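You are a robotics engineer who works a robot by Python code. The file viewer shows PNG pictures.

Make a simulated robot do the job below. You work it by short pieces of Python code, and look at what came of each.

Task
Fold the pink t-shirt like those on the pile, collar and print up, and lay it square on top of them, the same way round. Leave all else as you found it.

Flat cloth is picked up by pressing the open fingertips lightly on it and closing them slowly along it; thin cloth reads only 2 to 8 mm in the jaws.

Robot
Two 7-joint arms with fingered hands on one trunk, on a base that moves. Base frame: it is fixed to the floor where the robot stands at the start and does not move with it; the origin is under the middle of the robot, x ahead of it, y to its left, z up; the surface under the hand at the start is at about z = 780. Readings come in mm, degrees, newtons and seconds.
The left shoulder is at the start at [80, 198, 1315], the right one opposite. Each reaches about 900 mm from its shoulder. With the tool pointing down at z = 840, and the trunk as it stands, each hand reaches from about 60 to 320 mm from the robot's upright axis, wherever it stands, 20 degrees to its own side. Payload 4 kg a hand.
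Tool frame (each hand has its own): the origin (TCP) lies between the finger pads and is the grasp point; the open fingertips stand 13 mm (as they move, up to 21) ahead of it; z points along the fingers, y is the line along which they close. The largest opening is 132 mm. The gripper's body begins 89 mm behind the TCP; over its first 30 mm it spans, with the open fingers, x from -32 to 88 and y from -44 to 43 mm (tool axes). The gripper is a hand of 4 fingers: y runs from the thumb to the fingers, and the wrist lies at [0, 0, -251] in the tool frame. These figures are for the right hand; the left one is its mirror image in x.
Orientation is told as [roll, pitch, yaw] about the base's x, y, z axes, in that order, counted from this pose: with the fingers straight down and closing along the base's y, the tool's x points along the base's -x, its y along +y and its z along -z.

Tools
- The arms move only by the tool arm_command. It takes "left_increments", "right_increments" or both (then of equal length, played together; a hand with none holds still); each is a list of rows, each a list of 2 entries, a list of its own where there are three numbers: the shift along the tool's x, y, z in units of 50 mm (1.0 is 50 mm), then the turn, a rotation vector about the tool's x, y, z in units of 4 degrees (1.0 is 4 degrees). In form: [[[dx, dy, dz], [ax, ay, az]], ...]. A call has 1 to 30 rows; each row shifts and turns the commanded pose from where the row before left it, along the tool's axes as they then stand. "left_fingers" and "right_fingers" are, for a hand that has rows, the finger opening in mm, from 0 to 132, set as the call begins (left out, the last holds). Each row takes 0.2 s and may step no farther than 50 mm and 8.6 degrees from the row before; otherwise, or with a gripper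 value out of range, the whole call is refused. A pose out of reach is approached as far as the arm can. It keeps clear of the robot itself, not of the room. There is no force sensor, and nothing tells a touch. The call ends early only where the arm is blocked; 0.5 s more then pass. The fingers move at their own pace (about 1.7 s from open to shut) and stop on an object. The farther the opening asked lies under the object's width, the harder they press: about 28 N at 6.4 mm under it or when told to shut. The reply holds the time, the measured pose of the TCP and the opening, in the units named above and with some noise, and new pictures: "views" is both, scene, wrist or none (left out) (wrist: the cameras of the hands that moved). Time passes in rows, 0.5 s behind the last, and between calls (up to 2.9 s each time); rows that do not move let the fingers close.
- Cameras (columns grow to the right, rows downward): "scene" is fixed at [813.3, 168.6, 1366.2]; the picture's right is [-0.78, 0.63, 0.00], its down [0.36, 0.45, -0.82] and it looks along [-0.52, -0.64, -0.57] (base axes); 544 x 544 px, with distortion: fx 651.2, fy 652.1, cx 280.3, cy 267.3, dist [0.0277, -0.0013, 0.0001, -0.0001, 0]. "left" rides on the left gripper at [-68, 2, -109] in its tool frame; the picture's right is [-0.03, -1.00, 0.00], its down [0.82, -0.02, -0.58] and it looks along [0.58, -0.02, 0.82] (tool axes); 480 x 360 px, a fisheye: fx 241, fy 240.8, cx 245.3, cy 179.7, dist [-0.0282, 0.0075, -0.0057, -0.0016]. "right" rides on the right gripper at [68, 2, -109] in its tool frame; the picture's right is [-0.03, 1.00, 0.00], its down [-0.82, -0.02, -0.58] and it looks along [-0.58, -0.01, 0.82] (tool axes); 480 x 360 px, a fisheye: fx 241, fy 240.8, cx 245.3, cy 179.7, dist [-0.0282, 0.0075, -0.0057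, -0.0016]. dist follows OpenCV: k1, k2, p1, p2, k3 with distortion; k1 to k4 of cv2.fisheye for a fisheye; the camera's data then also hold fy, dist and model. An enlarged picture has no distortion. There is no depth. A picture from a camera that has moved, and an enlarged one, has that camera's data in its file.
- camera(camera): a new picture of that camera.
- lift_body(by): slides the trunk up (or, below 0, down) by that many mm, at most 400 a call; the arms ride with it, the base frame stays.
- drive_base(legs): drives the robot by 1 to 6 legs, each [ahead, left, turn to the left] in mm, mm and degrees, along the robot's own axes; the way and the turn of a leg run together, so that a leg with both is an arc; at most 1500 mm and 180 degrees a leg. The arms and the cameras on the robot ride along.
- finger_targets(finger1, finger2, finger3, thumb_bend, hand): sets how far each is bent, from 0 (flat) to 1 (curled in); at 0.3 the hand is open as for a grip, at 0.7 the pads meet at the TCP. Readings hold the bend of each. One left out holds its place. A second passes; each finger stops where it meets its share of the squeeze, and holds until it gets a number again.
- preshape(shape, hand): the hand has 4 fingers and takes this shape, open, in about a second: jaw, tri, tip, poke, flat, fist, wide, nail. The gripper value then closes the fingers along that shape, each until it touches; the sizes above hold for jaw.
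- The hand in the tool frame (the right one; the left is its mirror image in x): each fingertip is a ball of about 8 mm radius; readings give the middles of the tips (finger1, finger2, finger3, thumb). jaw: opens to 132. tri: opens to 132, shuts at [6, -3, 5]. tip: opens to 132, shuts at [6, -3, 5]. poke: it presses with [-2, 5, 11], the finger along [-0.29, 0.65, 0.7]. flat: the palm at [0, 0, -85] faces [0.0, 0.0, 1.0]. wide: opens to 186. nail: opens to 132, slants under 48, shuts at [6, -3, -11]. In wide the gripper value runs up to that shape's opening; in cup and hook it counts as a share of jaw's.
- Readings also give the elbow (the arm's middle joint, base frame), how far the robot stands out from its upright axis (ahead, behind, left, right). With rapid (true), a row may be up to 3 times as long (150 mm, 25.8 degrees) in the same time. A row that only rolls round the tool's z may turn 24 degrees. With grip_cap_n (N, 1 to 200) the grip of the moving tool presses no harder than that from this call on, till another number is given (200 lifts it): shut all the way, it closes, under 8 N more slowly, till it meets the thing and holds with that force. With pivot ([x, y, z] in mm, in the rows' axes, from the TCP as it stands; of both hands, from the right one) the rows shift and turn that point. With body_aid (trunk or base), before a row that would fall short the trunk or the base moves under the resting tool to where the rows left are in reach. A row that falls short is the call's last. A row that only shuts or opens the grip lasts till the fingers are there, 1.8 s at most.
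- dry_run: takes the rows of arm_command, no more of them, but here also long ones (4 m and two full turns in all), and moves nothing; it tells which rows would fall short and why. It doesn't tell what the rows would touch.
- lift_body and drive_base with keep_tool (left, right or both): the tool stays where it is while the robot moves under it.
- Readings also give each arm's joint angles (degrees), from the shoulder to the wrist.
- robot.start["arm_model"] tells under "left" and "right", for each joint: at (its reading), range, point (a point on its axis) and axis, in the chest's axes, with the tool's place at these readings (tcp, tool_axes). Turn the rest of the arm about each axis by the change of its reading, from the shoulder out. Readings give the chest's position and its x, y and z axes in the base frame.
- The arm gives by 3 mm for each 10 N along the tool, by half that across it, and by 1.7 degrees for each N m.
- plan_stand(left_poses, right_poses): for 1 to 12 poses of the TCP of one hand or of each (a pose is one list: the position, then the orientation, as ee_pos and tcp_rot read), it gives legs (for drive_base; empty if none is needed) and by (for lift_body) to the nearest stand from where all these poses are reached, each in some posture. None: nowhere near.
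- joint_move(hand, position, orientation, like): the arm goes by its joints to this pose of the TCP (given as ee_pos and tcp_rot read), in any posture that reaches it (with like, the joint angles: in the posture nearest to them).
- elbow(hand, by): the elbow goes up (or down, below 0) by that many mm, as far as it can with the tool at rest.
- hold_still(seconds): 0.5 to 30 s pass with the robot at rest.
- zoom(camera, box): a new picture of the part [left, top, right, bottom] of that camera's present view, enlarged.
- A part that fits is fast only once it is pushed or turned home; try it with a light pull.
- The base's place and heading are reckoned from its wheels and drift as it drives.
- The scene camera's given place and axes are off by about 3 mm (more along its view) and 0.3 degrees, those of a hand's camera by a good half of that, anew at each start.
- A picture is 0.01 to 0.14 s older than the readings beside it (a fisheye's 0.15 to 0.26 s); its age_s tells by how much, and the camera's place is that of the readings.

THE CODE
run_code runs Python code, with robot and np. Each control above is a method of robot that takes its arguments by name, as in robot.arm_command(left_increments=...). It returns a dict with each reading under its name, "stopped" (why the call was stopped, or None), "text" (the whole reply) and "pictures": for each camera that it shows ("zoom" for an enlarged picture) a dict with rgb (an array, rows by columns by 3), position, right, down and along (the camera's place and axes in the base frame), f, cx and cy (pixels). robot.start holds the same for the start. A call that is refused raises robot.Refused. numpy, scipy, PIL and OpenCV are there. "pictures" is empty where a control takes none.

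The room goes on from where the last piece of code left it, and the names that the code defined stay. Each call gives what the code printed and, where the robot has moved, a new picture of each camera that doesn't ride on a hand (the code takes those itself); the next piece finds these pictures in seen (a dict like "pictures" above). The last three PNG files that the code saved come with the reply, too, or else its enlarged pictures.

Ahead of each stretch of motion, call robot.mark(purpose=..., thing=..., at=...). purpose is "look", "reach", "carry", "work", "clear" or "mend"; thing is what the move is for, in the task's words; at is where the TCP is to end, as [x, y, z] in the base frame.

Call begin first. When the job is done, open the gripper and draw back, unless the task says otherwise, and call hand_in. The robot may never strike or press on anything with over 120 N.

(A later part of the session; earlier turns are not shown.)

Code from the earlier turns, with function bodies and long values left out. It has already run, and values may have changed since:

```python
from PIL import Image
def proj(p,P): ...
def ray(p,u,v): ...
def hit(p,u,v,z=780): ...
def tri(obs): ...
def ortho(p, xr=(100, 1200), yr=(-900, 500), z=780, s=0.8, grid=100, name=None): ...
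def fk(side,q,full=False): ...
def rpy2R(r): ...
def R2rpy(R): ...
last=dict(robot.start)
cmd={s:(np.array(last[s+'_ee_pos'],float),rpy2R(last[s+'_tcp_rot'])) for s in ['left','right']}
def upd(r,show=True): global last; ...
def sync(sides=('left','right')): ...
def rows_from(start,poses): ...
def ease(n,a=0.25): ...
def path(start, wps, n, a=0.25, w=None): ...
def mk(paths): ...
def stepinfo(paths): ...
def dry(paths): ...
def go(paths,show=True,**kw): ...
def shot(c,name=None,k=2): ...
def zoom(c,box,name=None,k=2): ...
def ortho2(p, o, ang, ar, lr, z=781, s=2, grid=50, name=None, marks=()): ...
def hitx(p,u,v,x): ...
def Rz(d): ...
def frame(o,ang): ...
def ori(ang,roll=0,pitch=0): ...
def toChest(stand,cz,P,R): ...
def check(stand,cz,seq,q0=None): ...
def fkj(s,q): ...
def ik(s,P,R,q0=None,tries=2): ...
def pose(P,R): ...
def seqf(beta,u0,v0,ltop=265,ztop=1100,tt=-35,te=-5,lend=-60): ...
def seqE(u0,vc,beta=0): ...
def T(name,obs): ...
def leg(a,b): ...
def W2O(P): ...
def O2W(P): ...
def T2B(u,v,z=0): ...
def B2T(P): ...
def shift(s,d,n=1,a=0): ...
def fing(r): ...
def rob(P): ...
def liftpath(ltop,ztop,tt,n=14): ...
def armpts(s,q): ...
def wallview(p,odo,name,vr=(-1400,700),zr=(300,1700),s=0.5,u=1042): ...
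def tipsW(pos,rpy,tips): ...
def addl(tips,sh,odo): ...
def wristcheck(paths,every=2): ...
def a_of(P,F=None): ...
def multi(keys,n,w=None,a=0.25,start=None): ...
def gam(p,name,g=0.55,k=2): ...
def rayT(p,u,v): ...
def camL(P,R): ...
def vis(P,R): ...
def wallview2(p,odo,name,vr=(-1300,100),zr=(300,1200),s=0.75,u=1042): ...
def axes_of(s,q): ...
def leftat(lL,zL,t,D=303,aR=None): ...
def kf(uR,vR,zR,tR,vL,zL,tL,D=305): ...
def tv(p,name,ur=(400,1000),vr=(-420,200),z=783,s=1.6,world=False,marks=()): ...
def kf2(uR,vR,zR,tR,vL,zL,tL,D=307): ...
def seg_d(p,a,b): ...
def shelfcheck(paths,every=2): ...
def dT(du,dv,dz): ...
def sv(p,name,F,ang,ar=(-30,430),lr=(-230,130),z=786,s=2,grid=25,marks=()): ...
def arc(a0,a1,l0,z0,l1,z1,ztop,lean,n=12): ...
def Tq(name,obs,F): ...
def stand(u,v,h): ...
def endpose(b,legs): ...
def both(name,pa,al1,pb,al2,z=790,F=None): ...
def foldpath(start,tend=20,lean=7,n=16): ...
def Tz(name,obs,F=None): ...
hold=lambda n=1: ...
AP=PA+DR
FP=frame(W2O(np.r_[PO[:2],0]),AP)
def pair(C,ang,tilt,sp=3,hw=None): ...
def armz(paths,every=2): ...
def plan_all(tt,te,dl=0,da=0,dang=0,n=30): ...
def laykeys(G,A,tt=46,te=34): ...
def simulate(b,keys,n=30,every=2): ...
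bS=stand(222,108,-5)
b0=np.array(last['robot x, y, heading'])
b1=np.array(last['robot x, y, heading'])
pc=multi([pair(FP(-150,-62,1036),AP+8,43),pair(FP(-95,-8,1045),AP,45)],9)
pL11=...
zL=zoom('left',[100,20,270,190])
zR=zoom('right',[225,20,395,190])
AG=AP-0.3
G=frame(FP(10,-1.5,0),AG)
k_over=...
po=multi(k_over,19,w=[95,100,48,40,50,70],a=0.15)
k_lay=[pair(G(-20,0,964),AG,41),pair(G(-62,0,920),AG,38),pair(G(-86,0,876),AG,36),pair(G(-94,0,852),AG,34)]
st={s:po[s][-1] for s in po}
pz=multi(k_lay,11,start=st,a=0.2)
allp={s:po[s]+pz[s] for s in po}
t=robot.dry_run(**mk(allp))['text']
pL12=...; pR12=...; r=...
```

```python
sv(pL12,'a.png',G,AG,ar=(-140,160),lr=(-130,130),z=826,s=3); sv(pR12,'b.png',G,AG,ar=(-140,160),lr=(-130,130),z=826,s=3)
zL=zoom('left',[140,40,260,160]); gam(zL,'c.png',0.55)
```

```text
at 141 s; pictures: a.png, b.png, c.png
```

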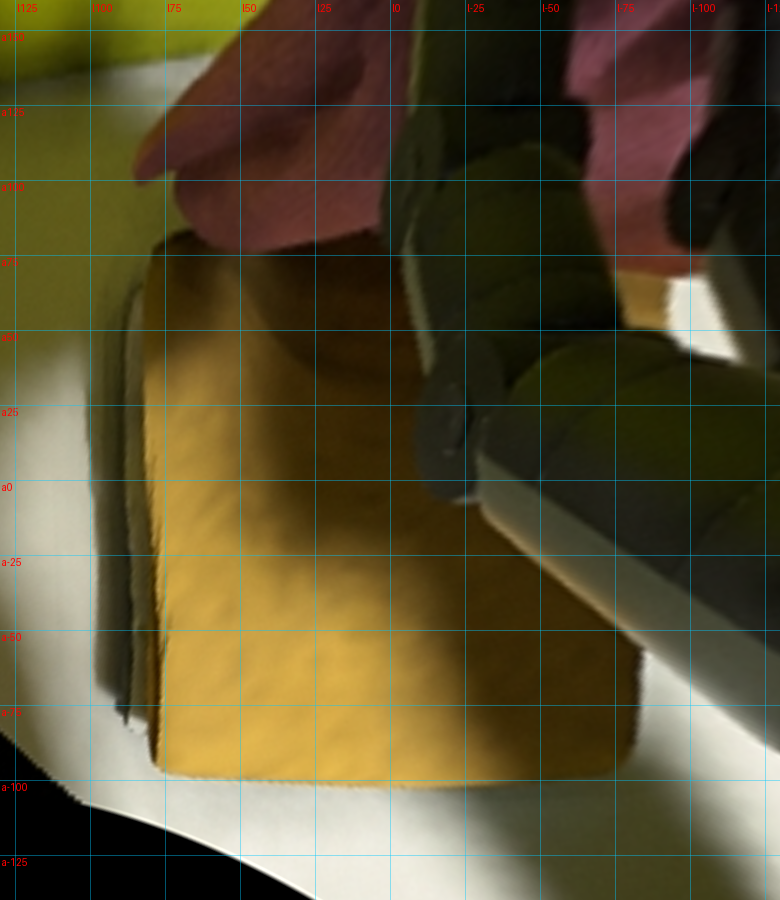

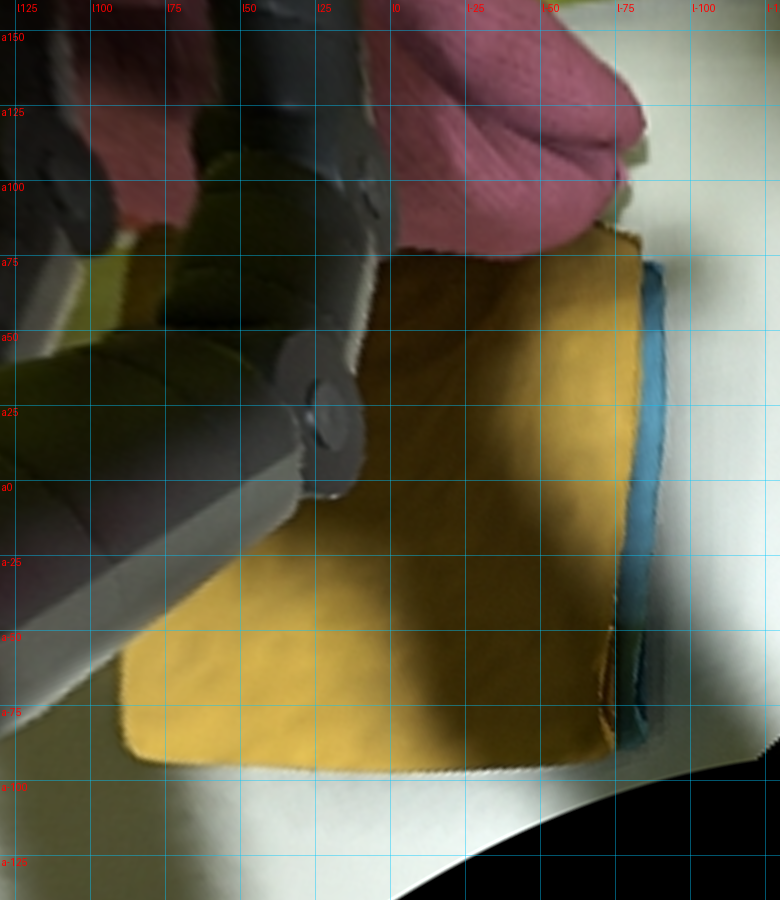

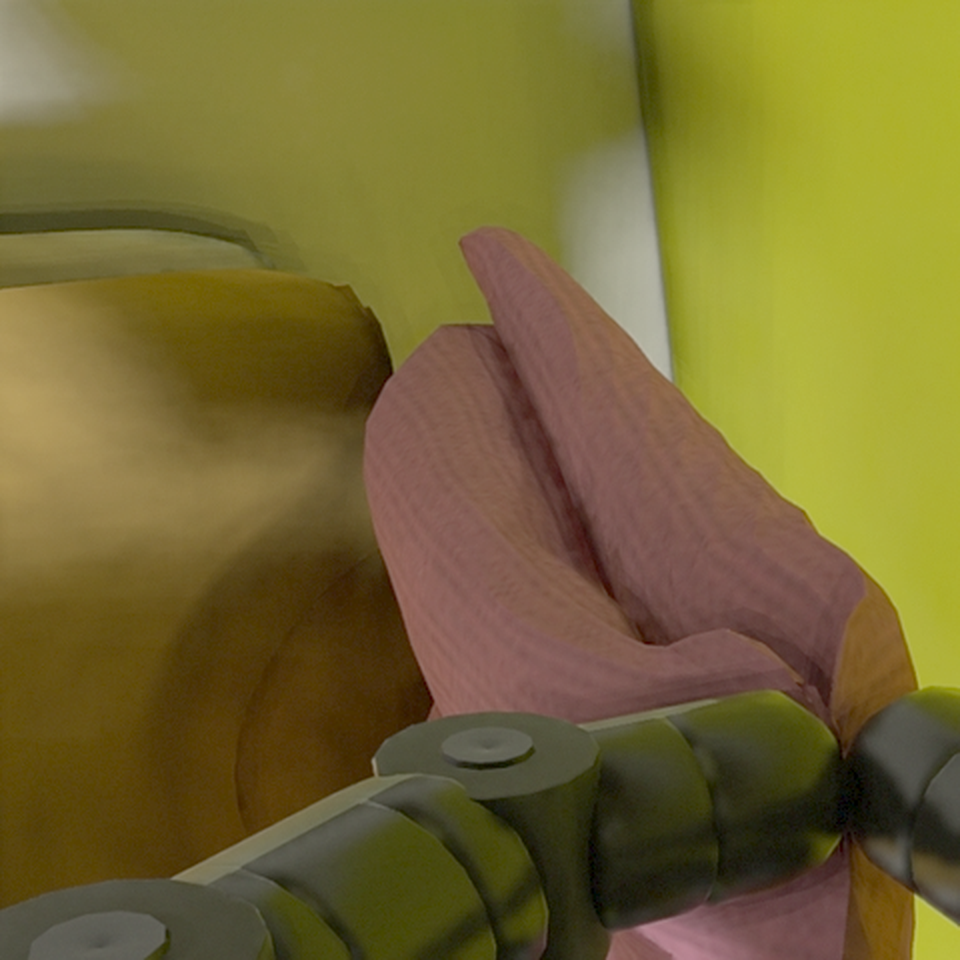

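```python
k_lay=[pair(G(-20,0.5,964),AG,41),pair(G(-62,1,920),AG,38),pair(G(-86,2,876),AG,36),pair(G(-94,2,852),AG,34)]
pz=multi(k_lay,11,a=0.2)
t=robot.dry_run(**mk(pz))['text']; print(t[:60])
if 'every row' in t:
    r=go(pz)
    pL13=shot('left','a.png'); pR13=shot('right','b.png')
    A_=sv(pL13,None,G,AG,ar=(-140,160),lr=(-130,130),z=845,s=2); B_=sv(pR13,None,G,AG,ar=(-140,160),lr=(-130,130),z=845,s=2)
    Image.fromarray(np.hstack([np.array(A_),np.array(B_)])).save('c.png')
```

```text
every row is in reach
left fingertips at the last pose, as n
t 143.2 stopped None
  left [814.6, -13.6, 857.4] [-34.3, 3.0, 62.7] w 9.2 q [2.8, -28.3, 55.5, 87.4, 157.2, 97.0, -35.0]
  right [765.5, -104.5, 854.5] [-34.2, -2.8, 62.5] w 9.1 q [-42.8, -6.8, 51.5, 65.8, 125.4, 102.1, 13.6]
  base [241.8, 19.9, -22.5] chest [241.7, 18.7, 1250.4]
at 143 s; pictures: scene, a.png, b.png, c.png
```

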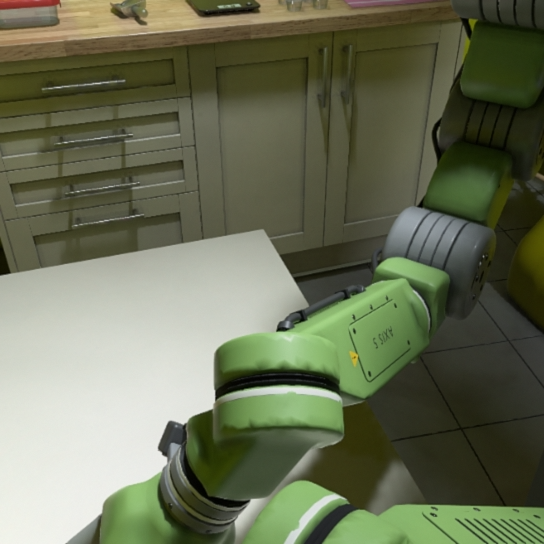

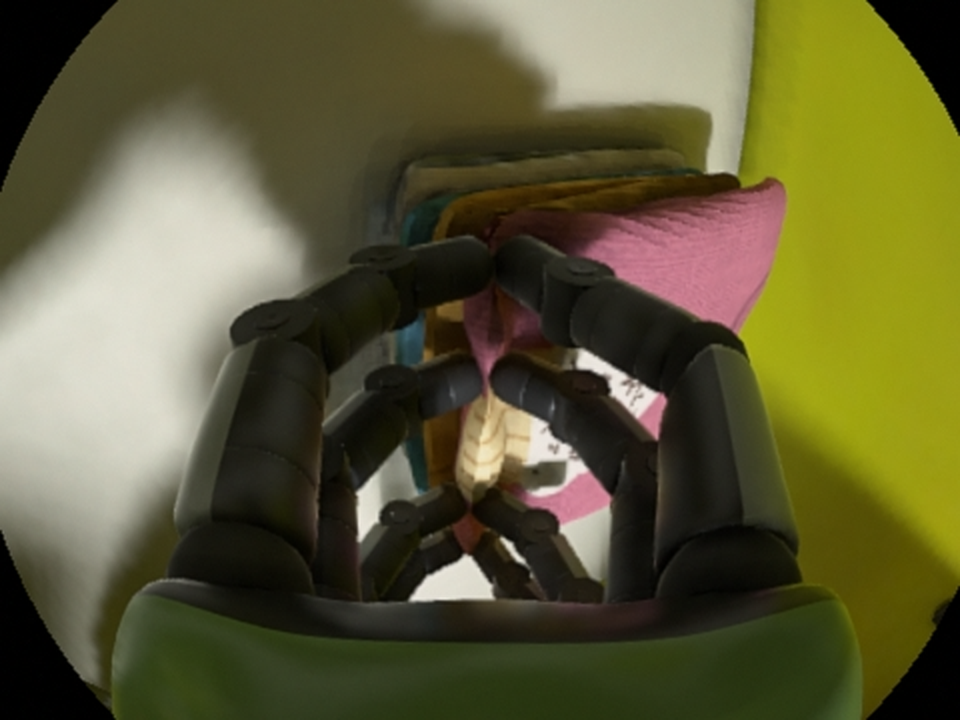

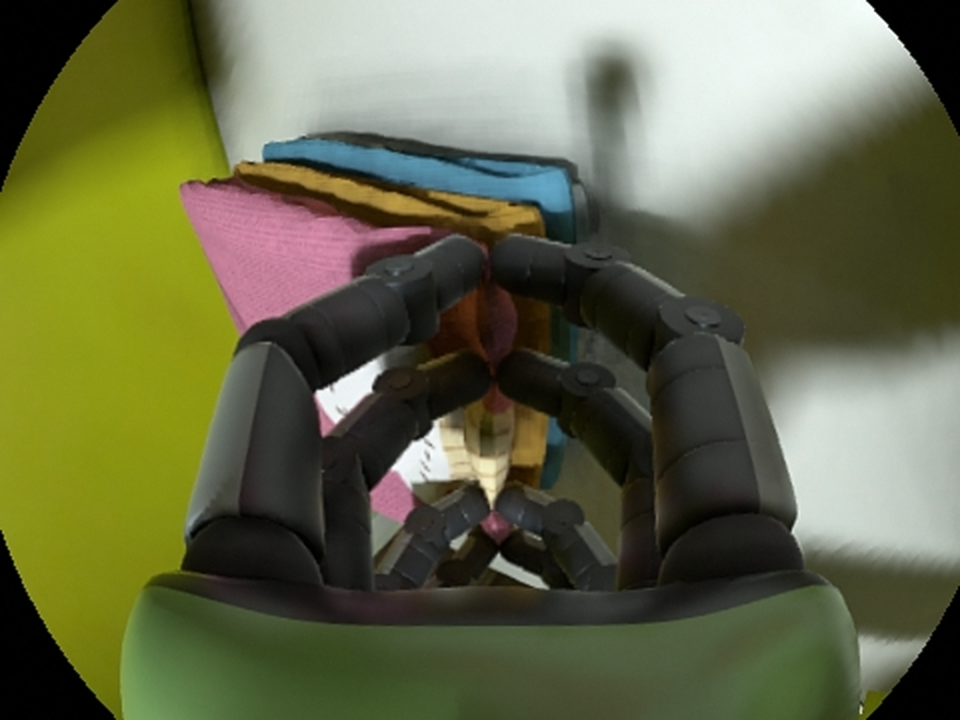

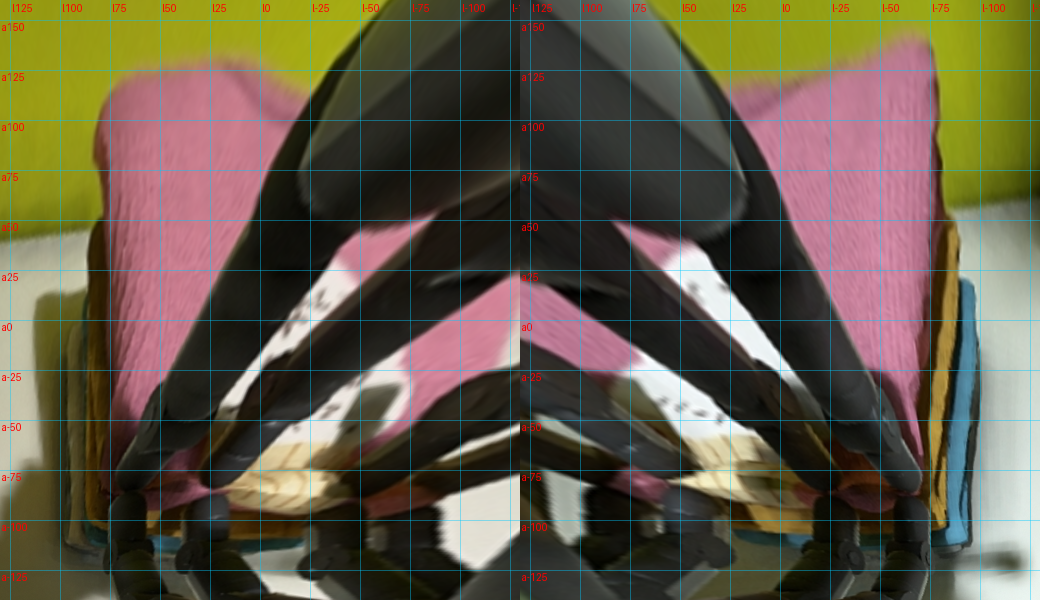

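```python
r=robot.camera(camera='left')
for s in ('left','right'):
    src=r if s+'_ee_pos' in r else last
    print(s,np.round(a_of(src[s+'_ee_pos'],G),1),np.round(a_of(cmd[s][0],G),1))
    R=rpy2R(src[s+'_tcp_rot']); print(np.round([a_of(np.array(src[s+'_ee_pos'])+R@np.array(f),G) for f in src[s+'_fingertips']]).tolist())
print(r.get('chest position'),r.get('chest axes'))
zL=zoom('left',[190,50,410,270]); gam(zL,'a.png',0.65); zR=zoom('right',[80,50,300,270]); gam(zR,'b.png',0.8)
print(np.round(a_of(zL['position'],G)),np.round(a_of(zR['position'],G)))
```

```text
left [-94.2  53.1 857.4] [-94.  55. 852.]
[[-98.0, 70.0, 851.0], [-98.0, 35.0, 852.0], [-86.0, 35.0, 861.0], [-84.0, 71.0, 858.0]]
right [-95.9 -50.2 854.5] [-94. -51. 852.]
[[-101.0, -68.0, 847.0], [-100.0, -32.0, 849.0], [-88.0, -32.0, 856.0], [-87.0, -68.0, 856.0]]
None None
[-157.  125.  943.] [-158. -122.  941.]
at 143 s; pictures: a.png, b.png
```

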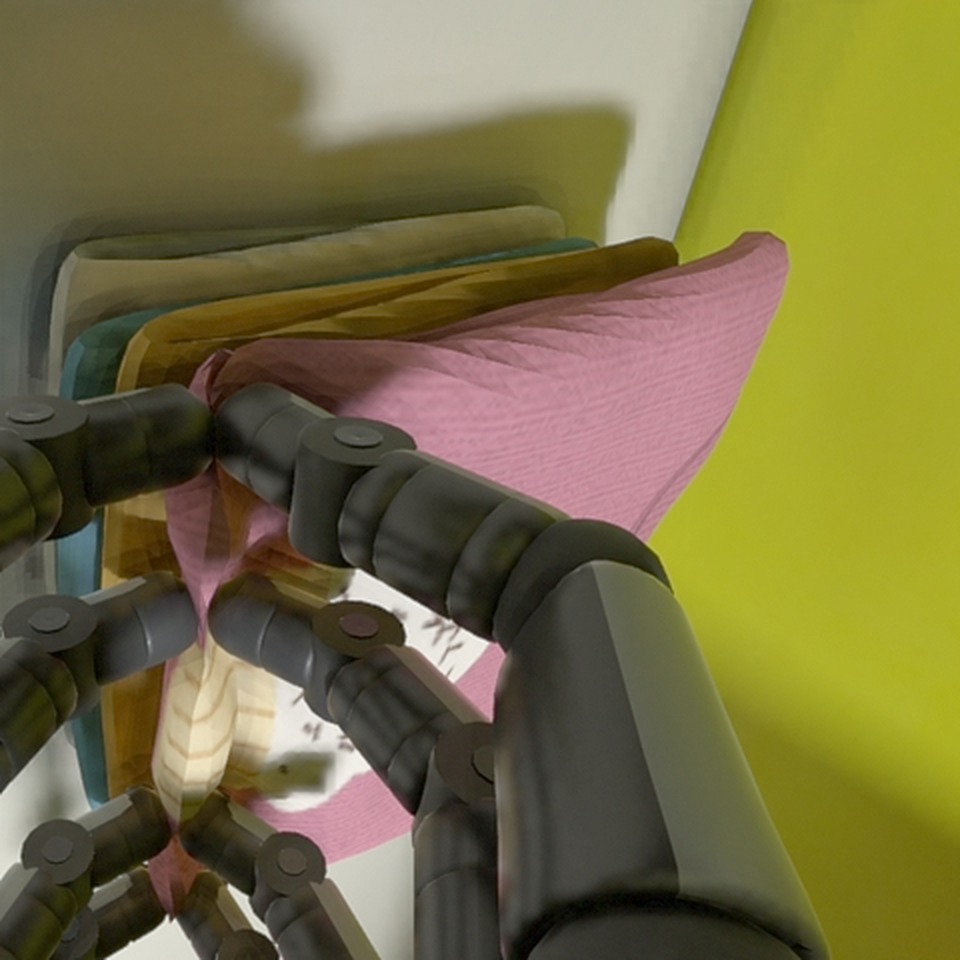

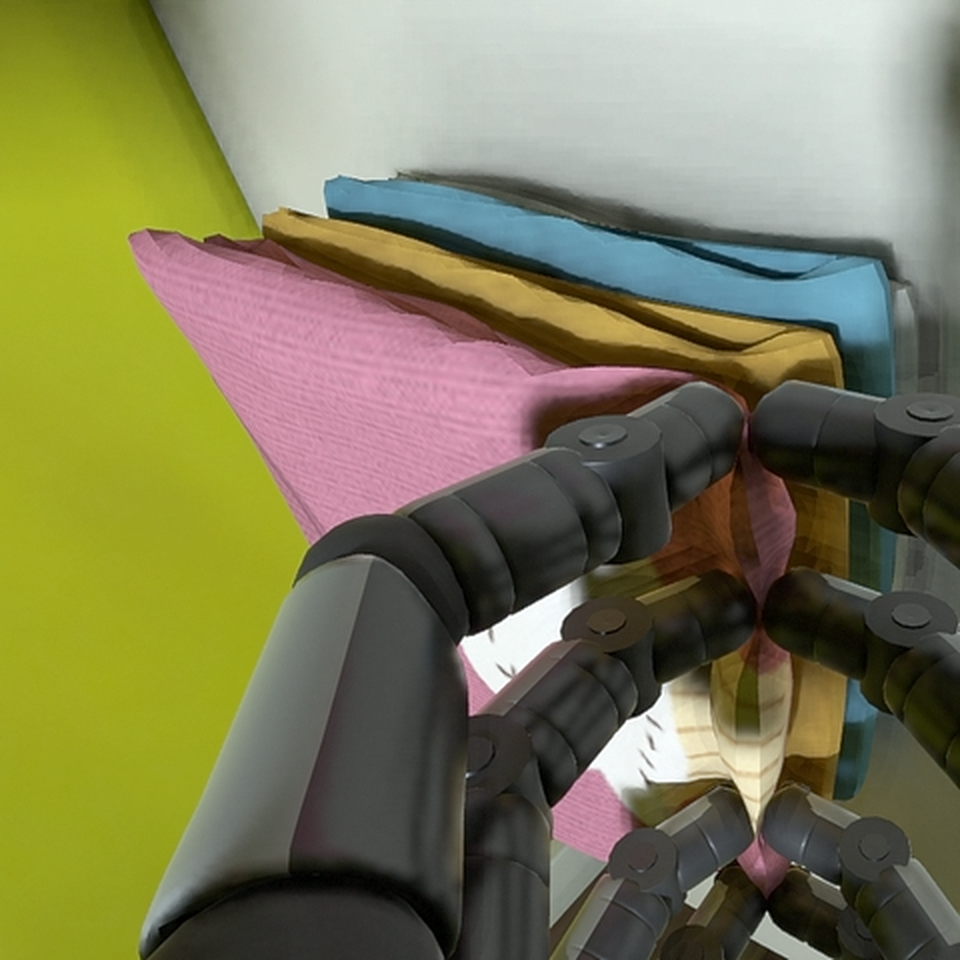

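```python
for nm,p,u,v in (('pink R',zR,130,236),('pink L',zL,783,245),('hem R',zR,205,240)):
    print(nm,[np.round(a_of(hit(p,u/2,v/2,z),G)).astype(int).tolist() for z in (835,845,852,858,864,870)])
for nm,p,u,v in (('yellow R far',zR,264,215),('yellow L far',zL,672,243),('yellow R near',zR,835,335),('yellow L near',zL,135,335)):
    print(nm,[np.round(a_of(hit(p,u/2,v/2,z),G)).astype(int).tolist() for z in (818,822,826)])
Tz('cup/cream line',[(zL,274,715),(zR,680,725)],G)
```

```text
pink R [[166, -70, 835], [135, -75, 845], [114, -79, 852], [95, -82, 858], [77, -85, 864], [59, -88, 870]]
pink L [[137, 72, 835], [110, 77, 845], [91, 81, 852], [74, 83, 858], [58, 86, 864], [42, 89, 870]]
hem R [[111, -74, 835], [86, -79, 845], [68, -82, 852], [53, -85, 858], [38, -87, 864], [23, -90, 870]]
yellow R far [[107, -78, 818], [98, -79, 822], [90, -81, 826]]
yellow L far [[103, 72, 818], [94, 74, 822], [86, 75, 826]]
yellow R near [[-89, -72, 818], [-91, -73, 822], [-94, -75, 826]]
yellow L near [[-86, 73, 818], [-88, 74, 822], [-90, 76, 826]]
cup/cream line [-75.8   1.9 860.6] [array([-0.,  0.]), array([ 0., -0.])]
at 143 s; pictures: none, as the robot has not moved
```

```python
ps=multi([pair(G(-100,2,848),AG,34)],2,a=0)
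st={s:ps[s][-1] for s in ps}
pr=multi([pair(G(-108,2,872),AG,34),pair(G(-125,2,935),AG,37,hw=60),pair(G(-140,2,1005),AG,42,hw=68)],10,start=st,a=0.3)
pr={s:[st[s]]+pr[s] for s in pr}
allp={s:ps[s]+pr[s] for s in ps}
t=robot.dry_run(**mk(allp))['text']; print(t[:200]); shelfcheck(allp,3)
if 'every row' in t:
    r=go(ps)
    robot.mark(purpose='clear',thing='folded pink t-shirt on the pile',at=[float(x) for x in G(-140,2,1005)])
    r=go(pr,left_fingers=70,right_fingers=70)
    pL14=shot('left','a.png'); pR14=shot('right','b.png')
```

```text
every row is in reach
left fingertips at the last pose, as now bent (base frame): [[786.0, 39.0, 1000.0], [769.0, 7.0, 1000.0], [780.0, 2.0, 1011.0], [797.0, 33.0, 1008.0]]
right fingertips at the las
left
   3: j2=-29 d=[497 498 572 507 382 382]
   6: j2=-32 d=[497 498 571 500 367 367]
   9: j2=-36 d=[497 498 568 492 359 359]
   12: j2=-39 d=[497 498 564 486 361 356]
   13: j2=-39 d=[497 498 563 485 362 355]
right
   3: j2=-8 d=[422 423 443 390 300 300]
   6: j2=-10 d=[422 423 440 381 280 280]
   9: j2=-15 d=[422 423 438 369 258 258]
   12: j2=-17 d=[422 423 433 361 251 248]
   13: j2=-18 d=[422 423 433 360 251 246]
t 144.1 stopped None
  left [807.5, -10.2, 854.1] [-34.5, 3.0, 62.6] w 9.2 q [3.1, -29.7, 55.3, 88.5, 157.9, 96.1, -35.0]
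  right [758.8, -101.3, 852.4] [-34.3, -3.1, 62.5] w 9.0 q [-43.4, -7.7, 51.5, 66.7, 125.3, 101.9, 14.3]
  base [241.7, 19.9, -22.5] chest [239.2, 18.8, 1251.3]
t 148.1 stopped None
  left [782.6, 21.7, 1003.8] [-42.0, 3.3, 62.8] w 69.1 q [8.5, -38.2, 70.4, 104.1, 151.9, 117.1, -45.9]
  right [718.7, -97.6, 1005.4] [-41.9, -2.9, 62.8] w 69.6 q [-49.7, -17.7, 72.6, 75.0, 105.7, 122.6, -0.9]
  base [241.8, 19.9, -22.5] chest [242.4, 18.3, 1251.0]
at 148 s; pictures: scene, a.png, b.png
```

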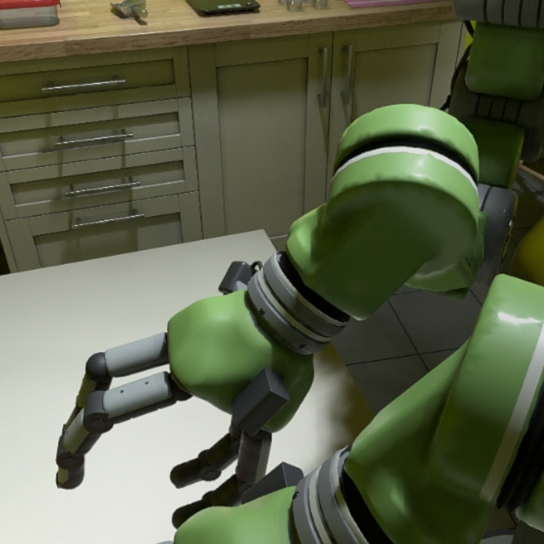

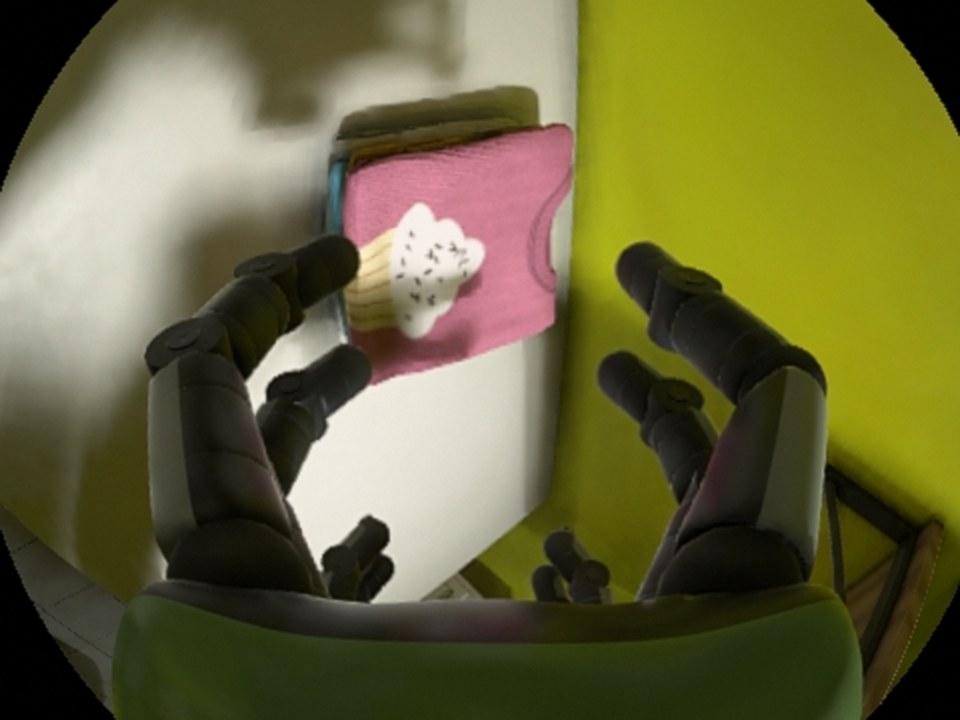

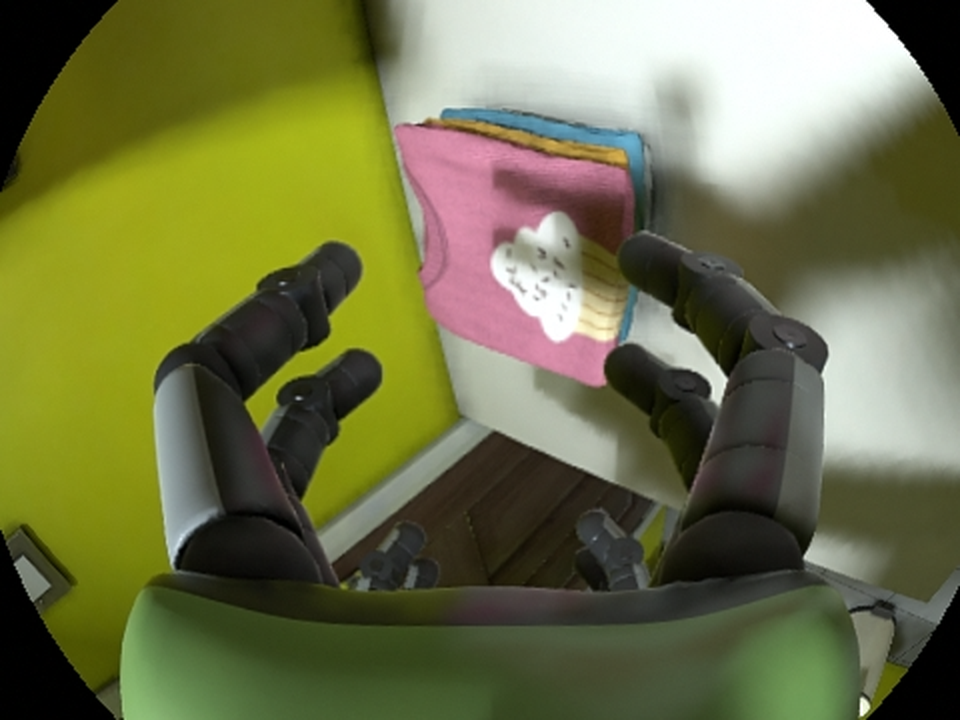

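```python
zL=zoom('left',[150,45,305,200]); gam(zL,'a.png',0.75); zR=zoom('right',[185,45,340,200]); gam(zR,'b.png',0.9)
A_=sv(zL,None,G,AG,ar=(-140,150),lr=(-120,120),z=858,s=2.5); B_=sv(zR,None,G,AG,ar=(-140,150),lr=(-120,120),z=858,s=2.5)
Image.fromarray(np.hstack([np.array(A_),np.array(B_)])).save('c.png')
print(np.round(a_of(zL['position'],G)),np.round(a_of(zR['position'],G)))
```

```text
[-214.  143. 1081.] [-215. -138. 1082.]
at 148 s; pictures: a.png, b.png, c.png
```

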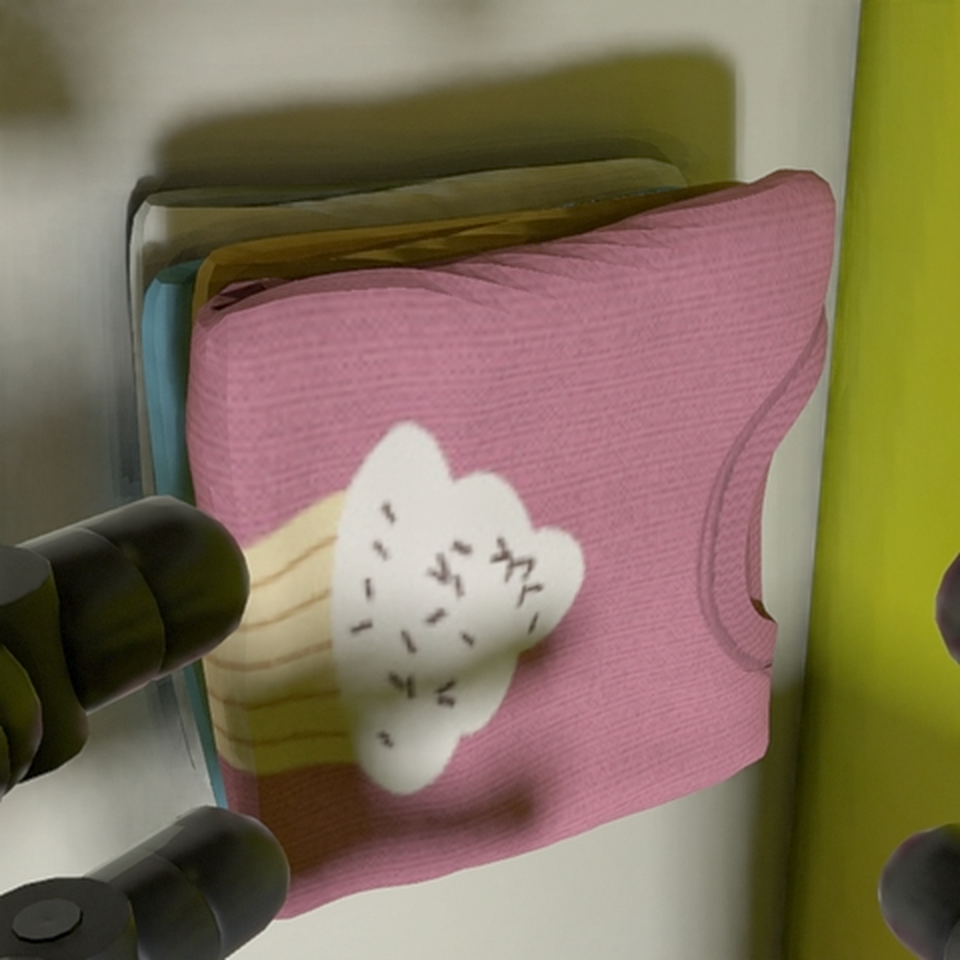

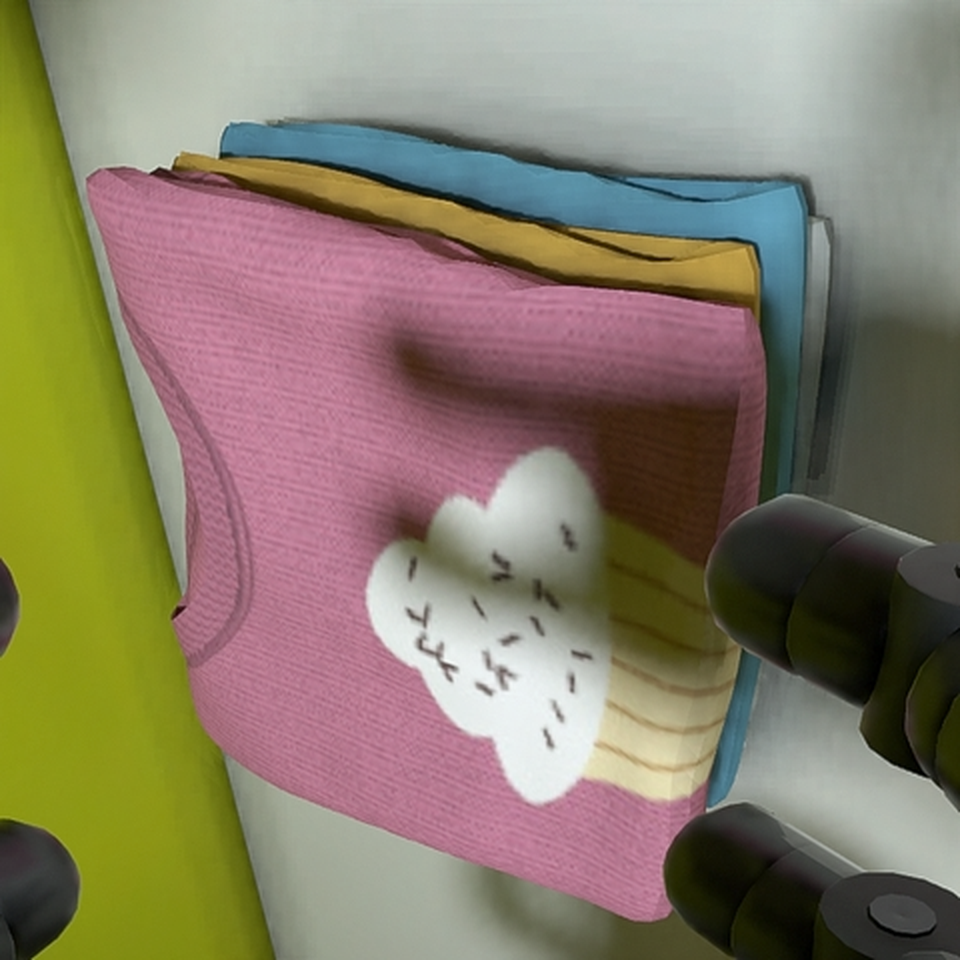

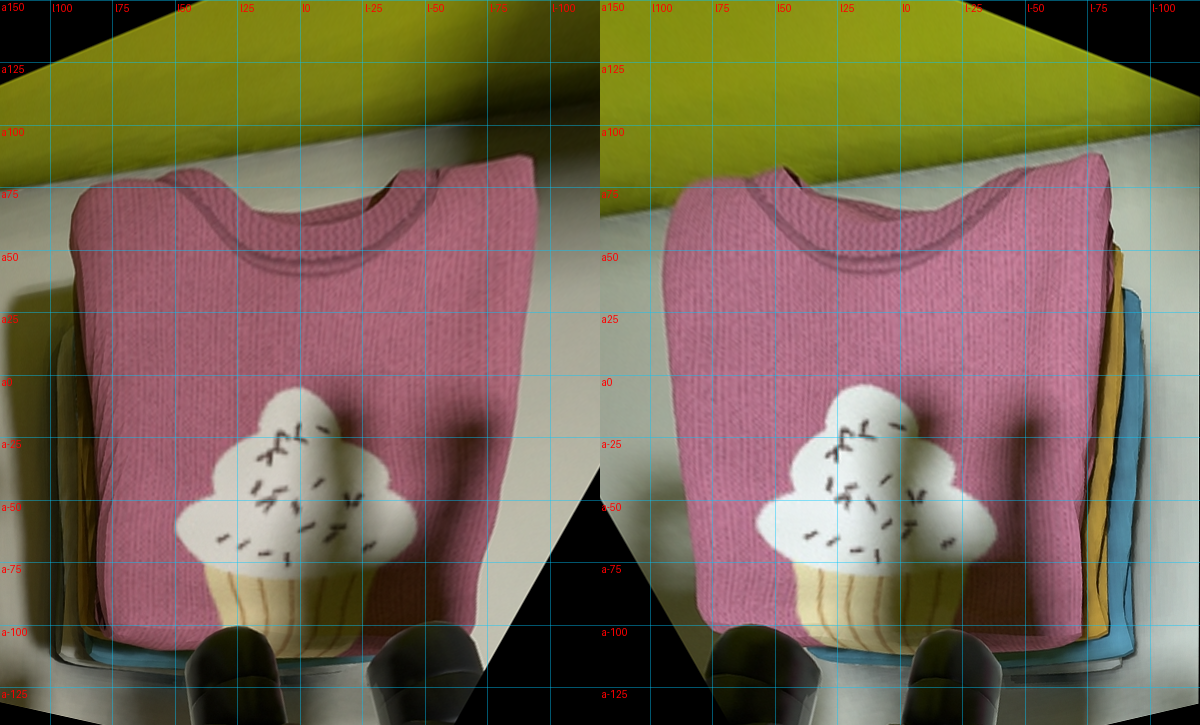

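```python
pts={}
for nm,a_,b_ in (('print top',(584,565),(366,595)),('sprinkle L',(388,512),(549,738)),('sprinkle R',(386,740),(568,537)),('shoulder R',(768,752),(88,180)),('shoulder L',(833,195),(200,722)),('near L',(203,318),(660,918)),('near R',(285,917),(748,310)),('collar front',(703,560),(250,570)),('collar R',(777,625),(140,352)),('collar L',(826,325),(173,620))):
    pts[nm]=a_of(Tz(nm,[(zL,*a_),(zR,*b_)],G),G)
for nm,p,u,v in (('yellow far R',zR,176,156),('yellow near R',zR,752,246),('yellow near L',zL,205,258),('yellow far L',zL,742,185)):
    print(nm,[np.round(a_of(hit(p,u/2,v/2,z),G)).astype(int).tolist() for z in (824,829)])
z2=zoom('left',[255,55,300,170]); gam(z2,'a.png',0.7); z3=zoom('right',[190,50,250,110]); gam(z3,'b.png',0.8)
```

```text
print top [-12.2   7.5 866.2] [array([0.5, 0.1]), array([ 0.4, -0.1])]
sprinkle L [-67.3  32.5 861.6] [array([0.7, 0.1]), array([ 0.6, -0.1])]
sprinkle R [-72.4 -23.  864.9] [array([0.7, 0. ]), array([ 0.7, -0.1])]
shoulder R [ 75.9 -82.6 867.1] [array([-1. , -0.1]), array([-1.3,  0.1])]
shoulder L [ 77.6  84.3 856.4] [array([1.2, 0.2]), array([ 0.9, -0.2])]
near L [-101.9   76.1  857.5] [array([4. , 0.1]), array([2.7, 0.3])]
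near R [-101.   -71.3  855.2] [array([-3. ,  0.4]), array([-4.3, -0.1])]
collar front [ 19.8   5.  877.2] [array([-0.3,  0. ]), array([-0.3, -0.1])]
collar R [ 76.9 -38.3 859.9] [array([-2.5, -0.3]), array([-2.9,  0.3])]
collar L [ 87.3  50.  853.6] [array([0.6, 0.1]), array([ 0.5, -0.2])]
yellow far R [[91, -81, 824], [85, -82, 829]]
yellow near R [[-86, -75, 824], [-89, -76, 829]]
yellow near L [[-85, 78, 824], [-88, 79, 829]]
yellow far L [[77, 81, 824], [72, 82, 829]]
at 148 s; pictures: a.png, b.png
```

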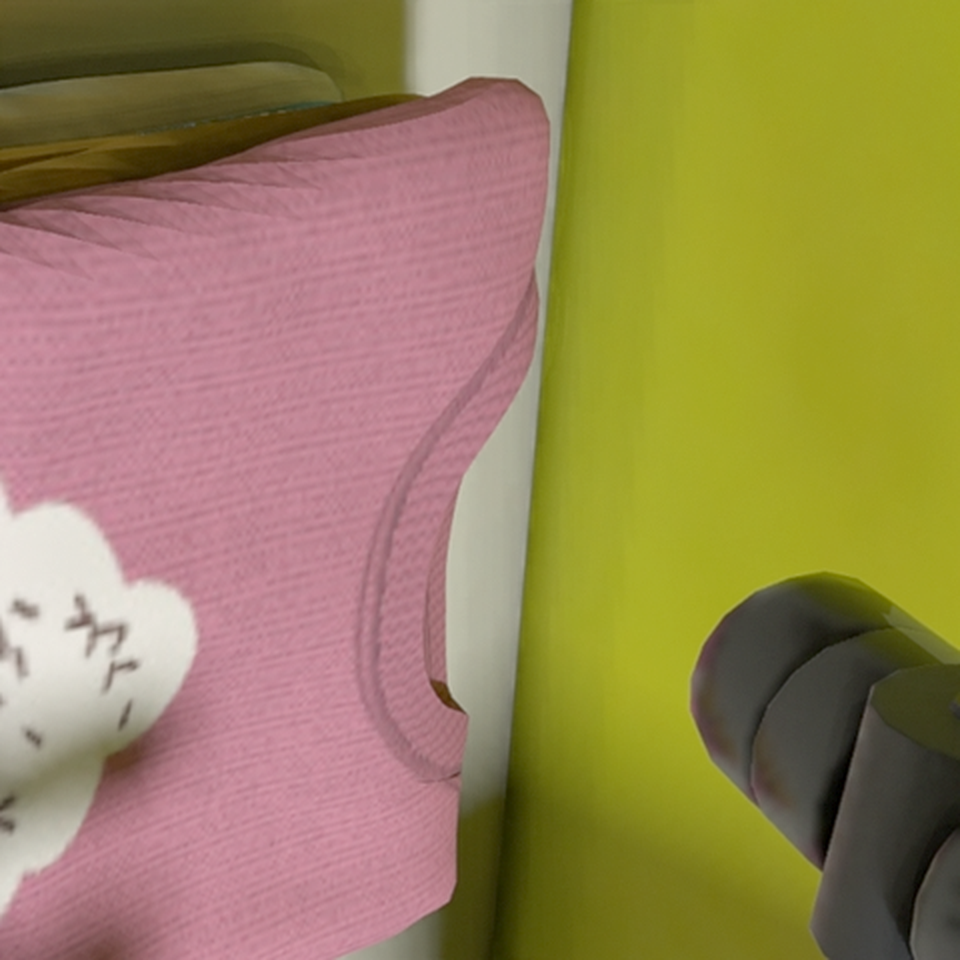

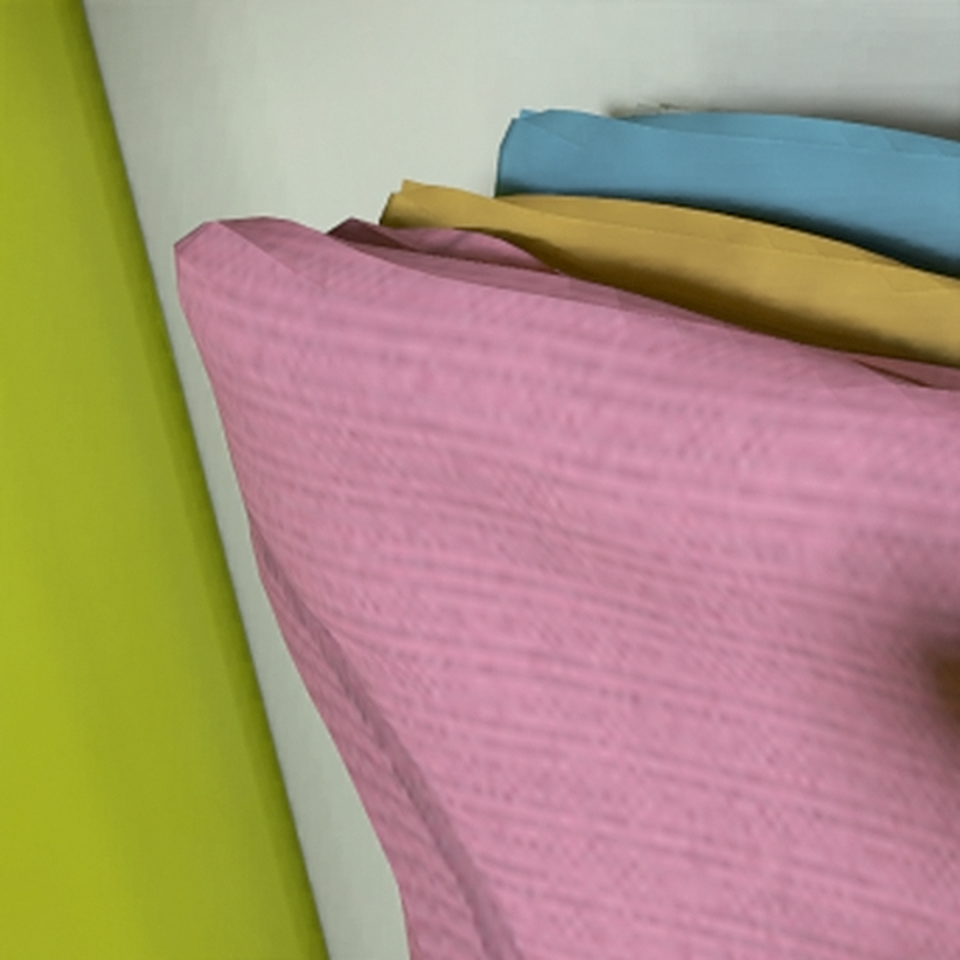

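```python
p0=robot.start['pictures']['scene']; p1_=shot('scene')
Image.fromarray(np.hstack([p0['rgb'],p1_['rgb']])).save('a.png')
pLf=shot('left'); pRf=shot('right')
Image.fromarray(np.hstack([pLf['rgb'],pRf['rgb']])).resize((1440,540),Image.LANCZOS).save('b.png')
print('change since release',np.abs(pLf['rgb'].astype(int)-pL14['rgb']).mean(),np.abs(pRf['rgb'].astype(int)-pR14['rgb']).mean())
for s in ('left','right'):
    R=rpy2R(last[s+'_tcp_rot']); tips=[a_of(np.array(last[s+'_ee_pos'])+R@np.array(f),G) for f in last[s+'_fingertips']]
    print(s,'nearest tip to shirt',round(min(np.linalg.norm(t_-np.clip(t_,[-108,-85,830],[100,85,870])) for t_ in tips)-8))
```

```text
change since release 3.499488811728395 2.0529841820987653
left nearest tip to shirt 108
right nearest tip to shirt 112
at 148 s; pictures: a.png, b.png
```

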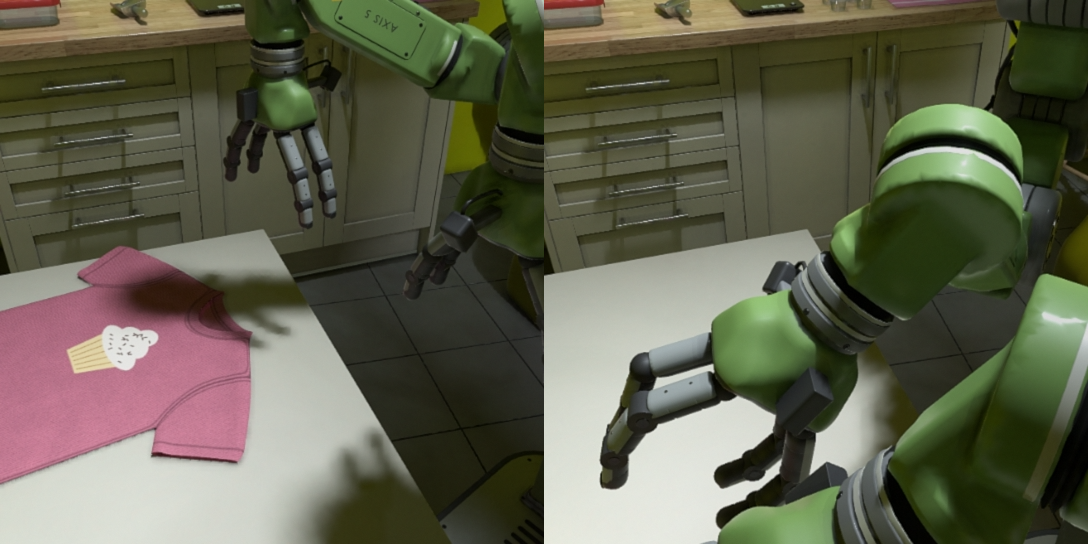

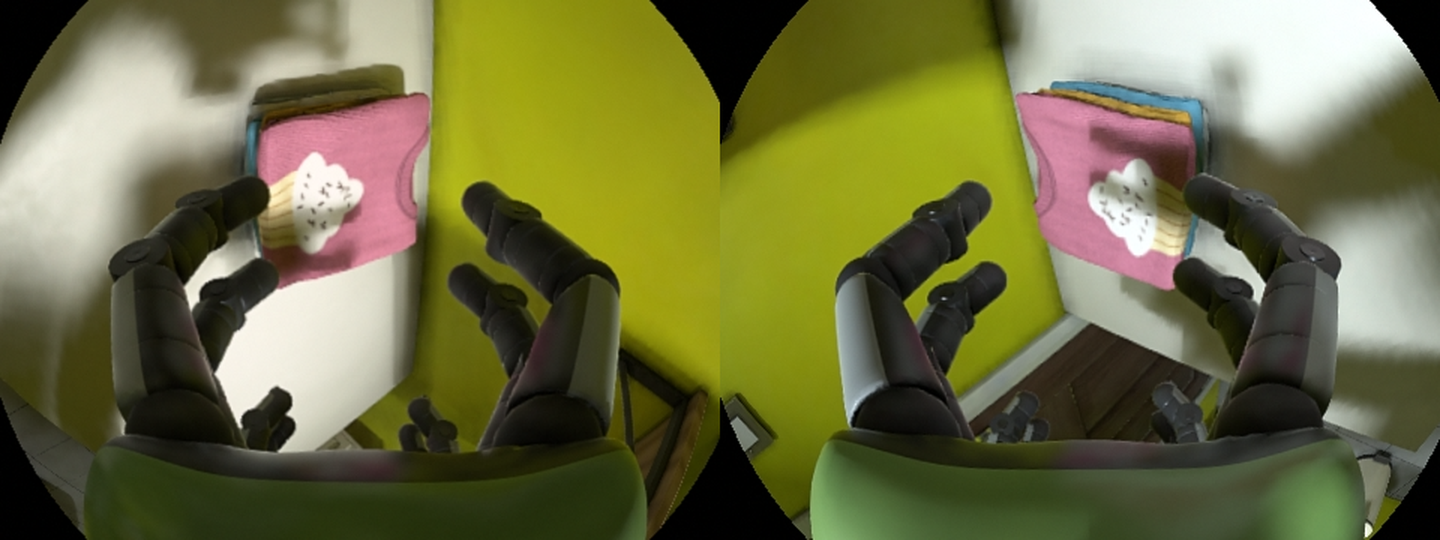

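```python
b0=np.array(last['robot x, y, heading']); back=Rz(b0[2])@np.array([-120,0,0.])
robot.mark(purpose='clear',thing='folded pink t-shirt on the pile',at=[float(x) for x in G(-140,2,1005)+back])
r=robot.drive_base(legs=[[-120,0,0]]); upd(r); print([l for l in r['text'].split('\n') if 'short' in l or 'bump' in l or 'stop' in l])
zL=zoom('left',[190,50,350,210],'a.png'); zR=zoom('right',[140,50,300,210],'b.png')
```

```text
t 150.8 stopped None
  left [670.3, 68.2, 1004.3] [-42.0, 3.3, 62.8] w 69.3 q [8.5, -34.5, 67.2, 106.3, 149.6, 121.2, -47.7]
  right [605.2, -49.9, 1003.7] [-42.0, -3.0, 62.9] w 69.7 q [-49.7, -19.4, 76.8, 71.9, 106.4, 121.7, 0.0]
  base [129.8, 65.4, -22.5] chest [129.8, 65.1, 1244.1]
[]
at 151 s; pictures: scene, a.png, b.png
```

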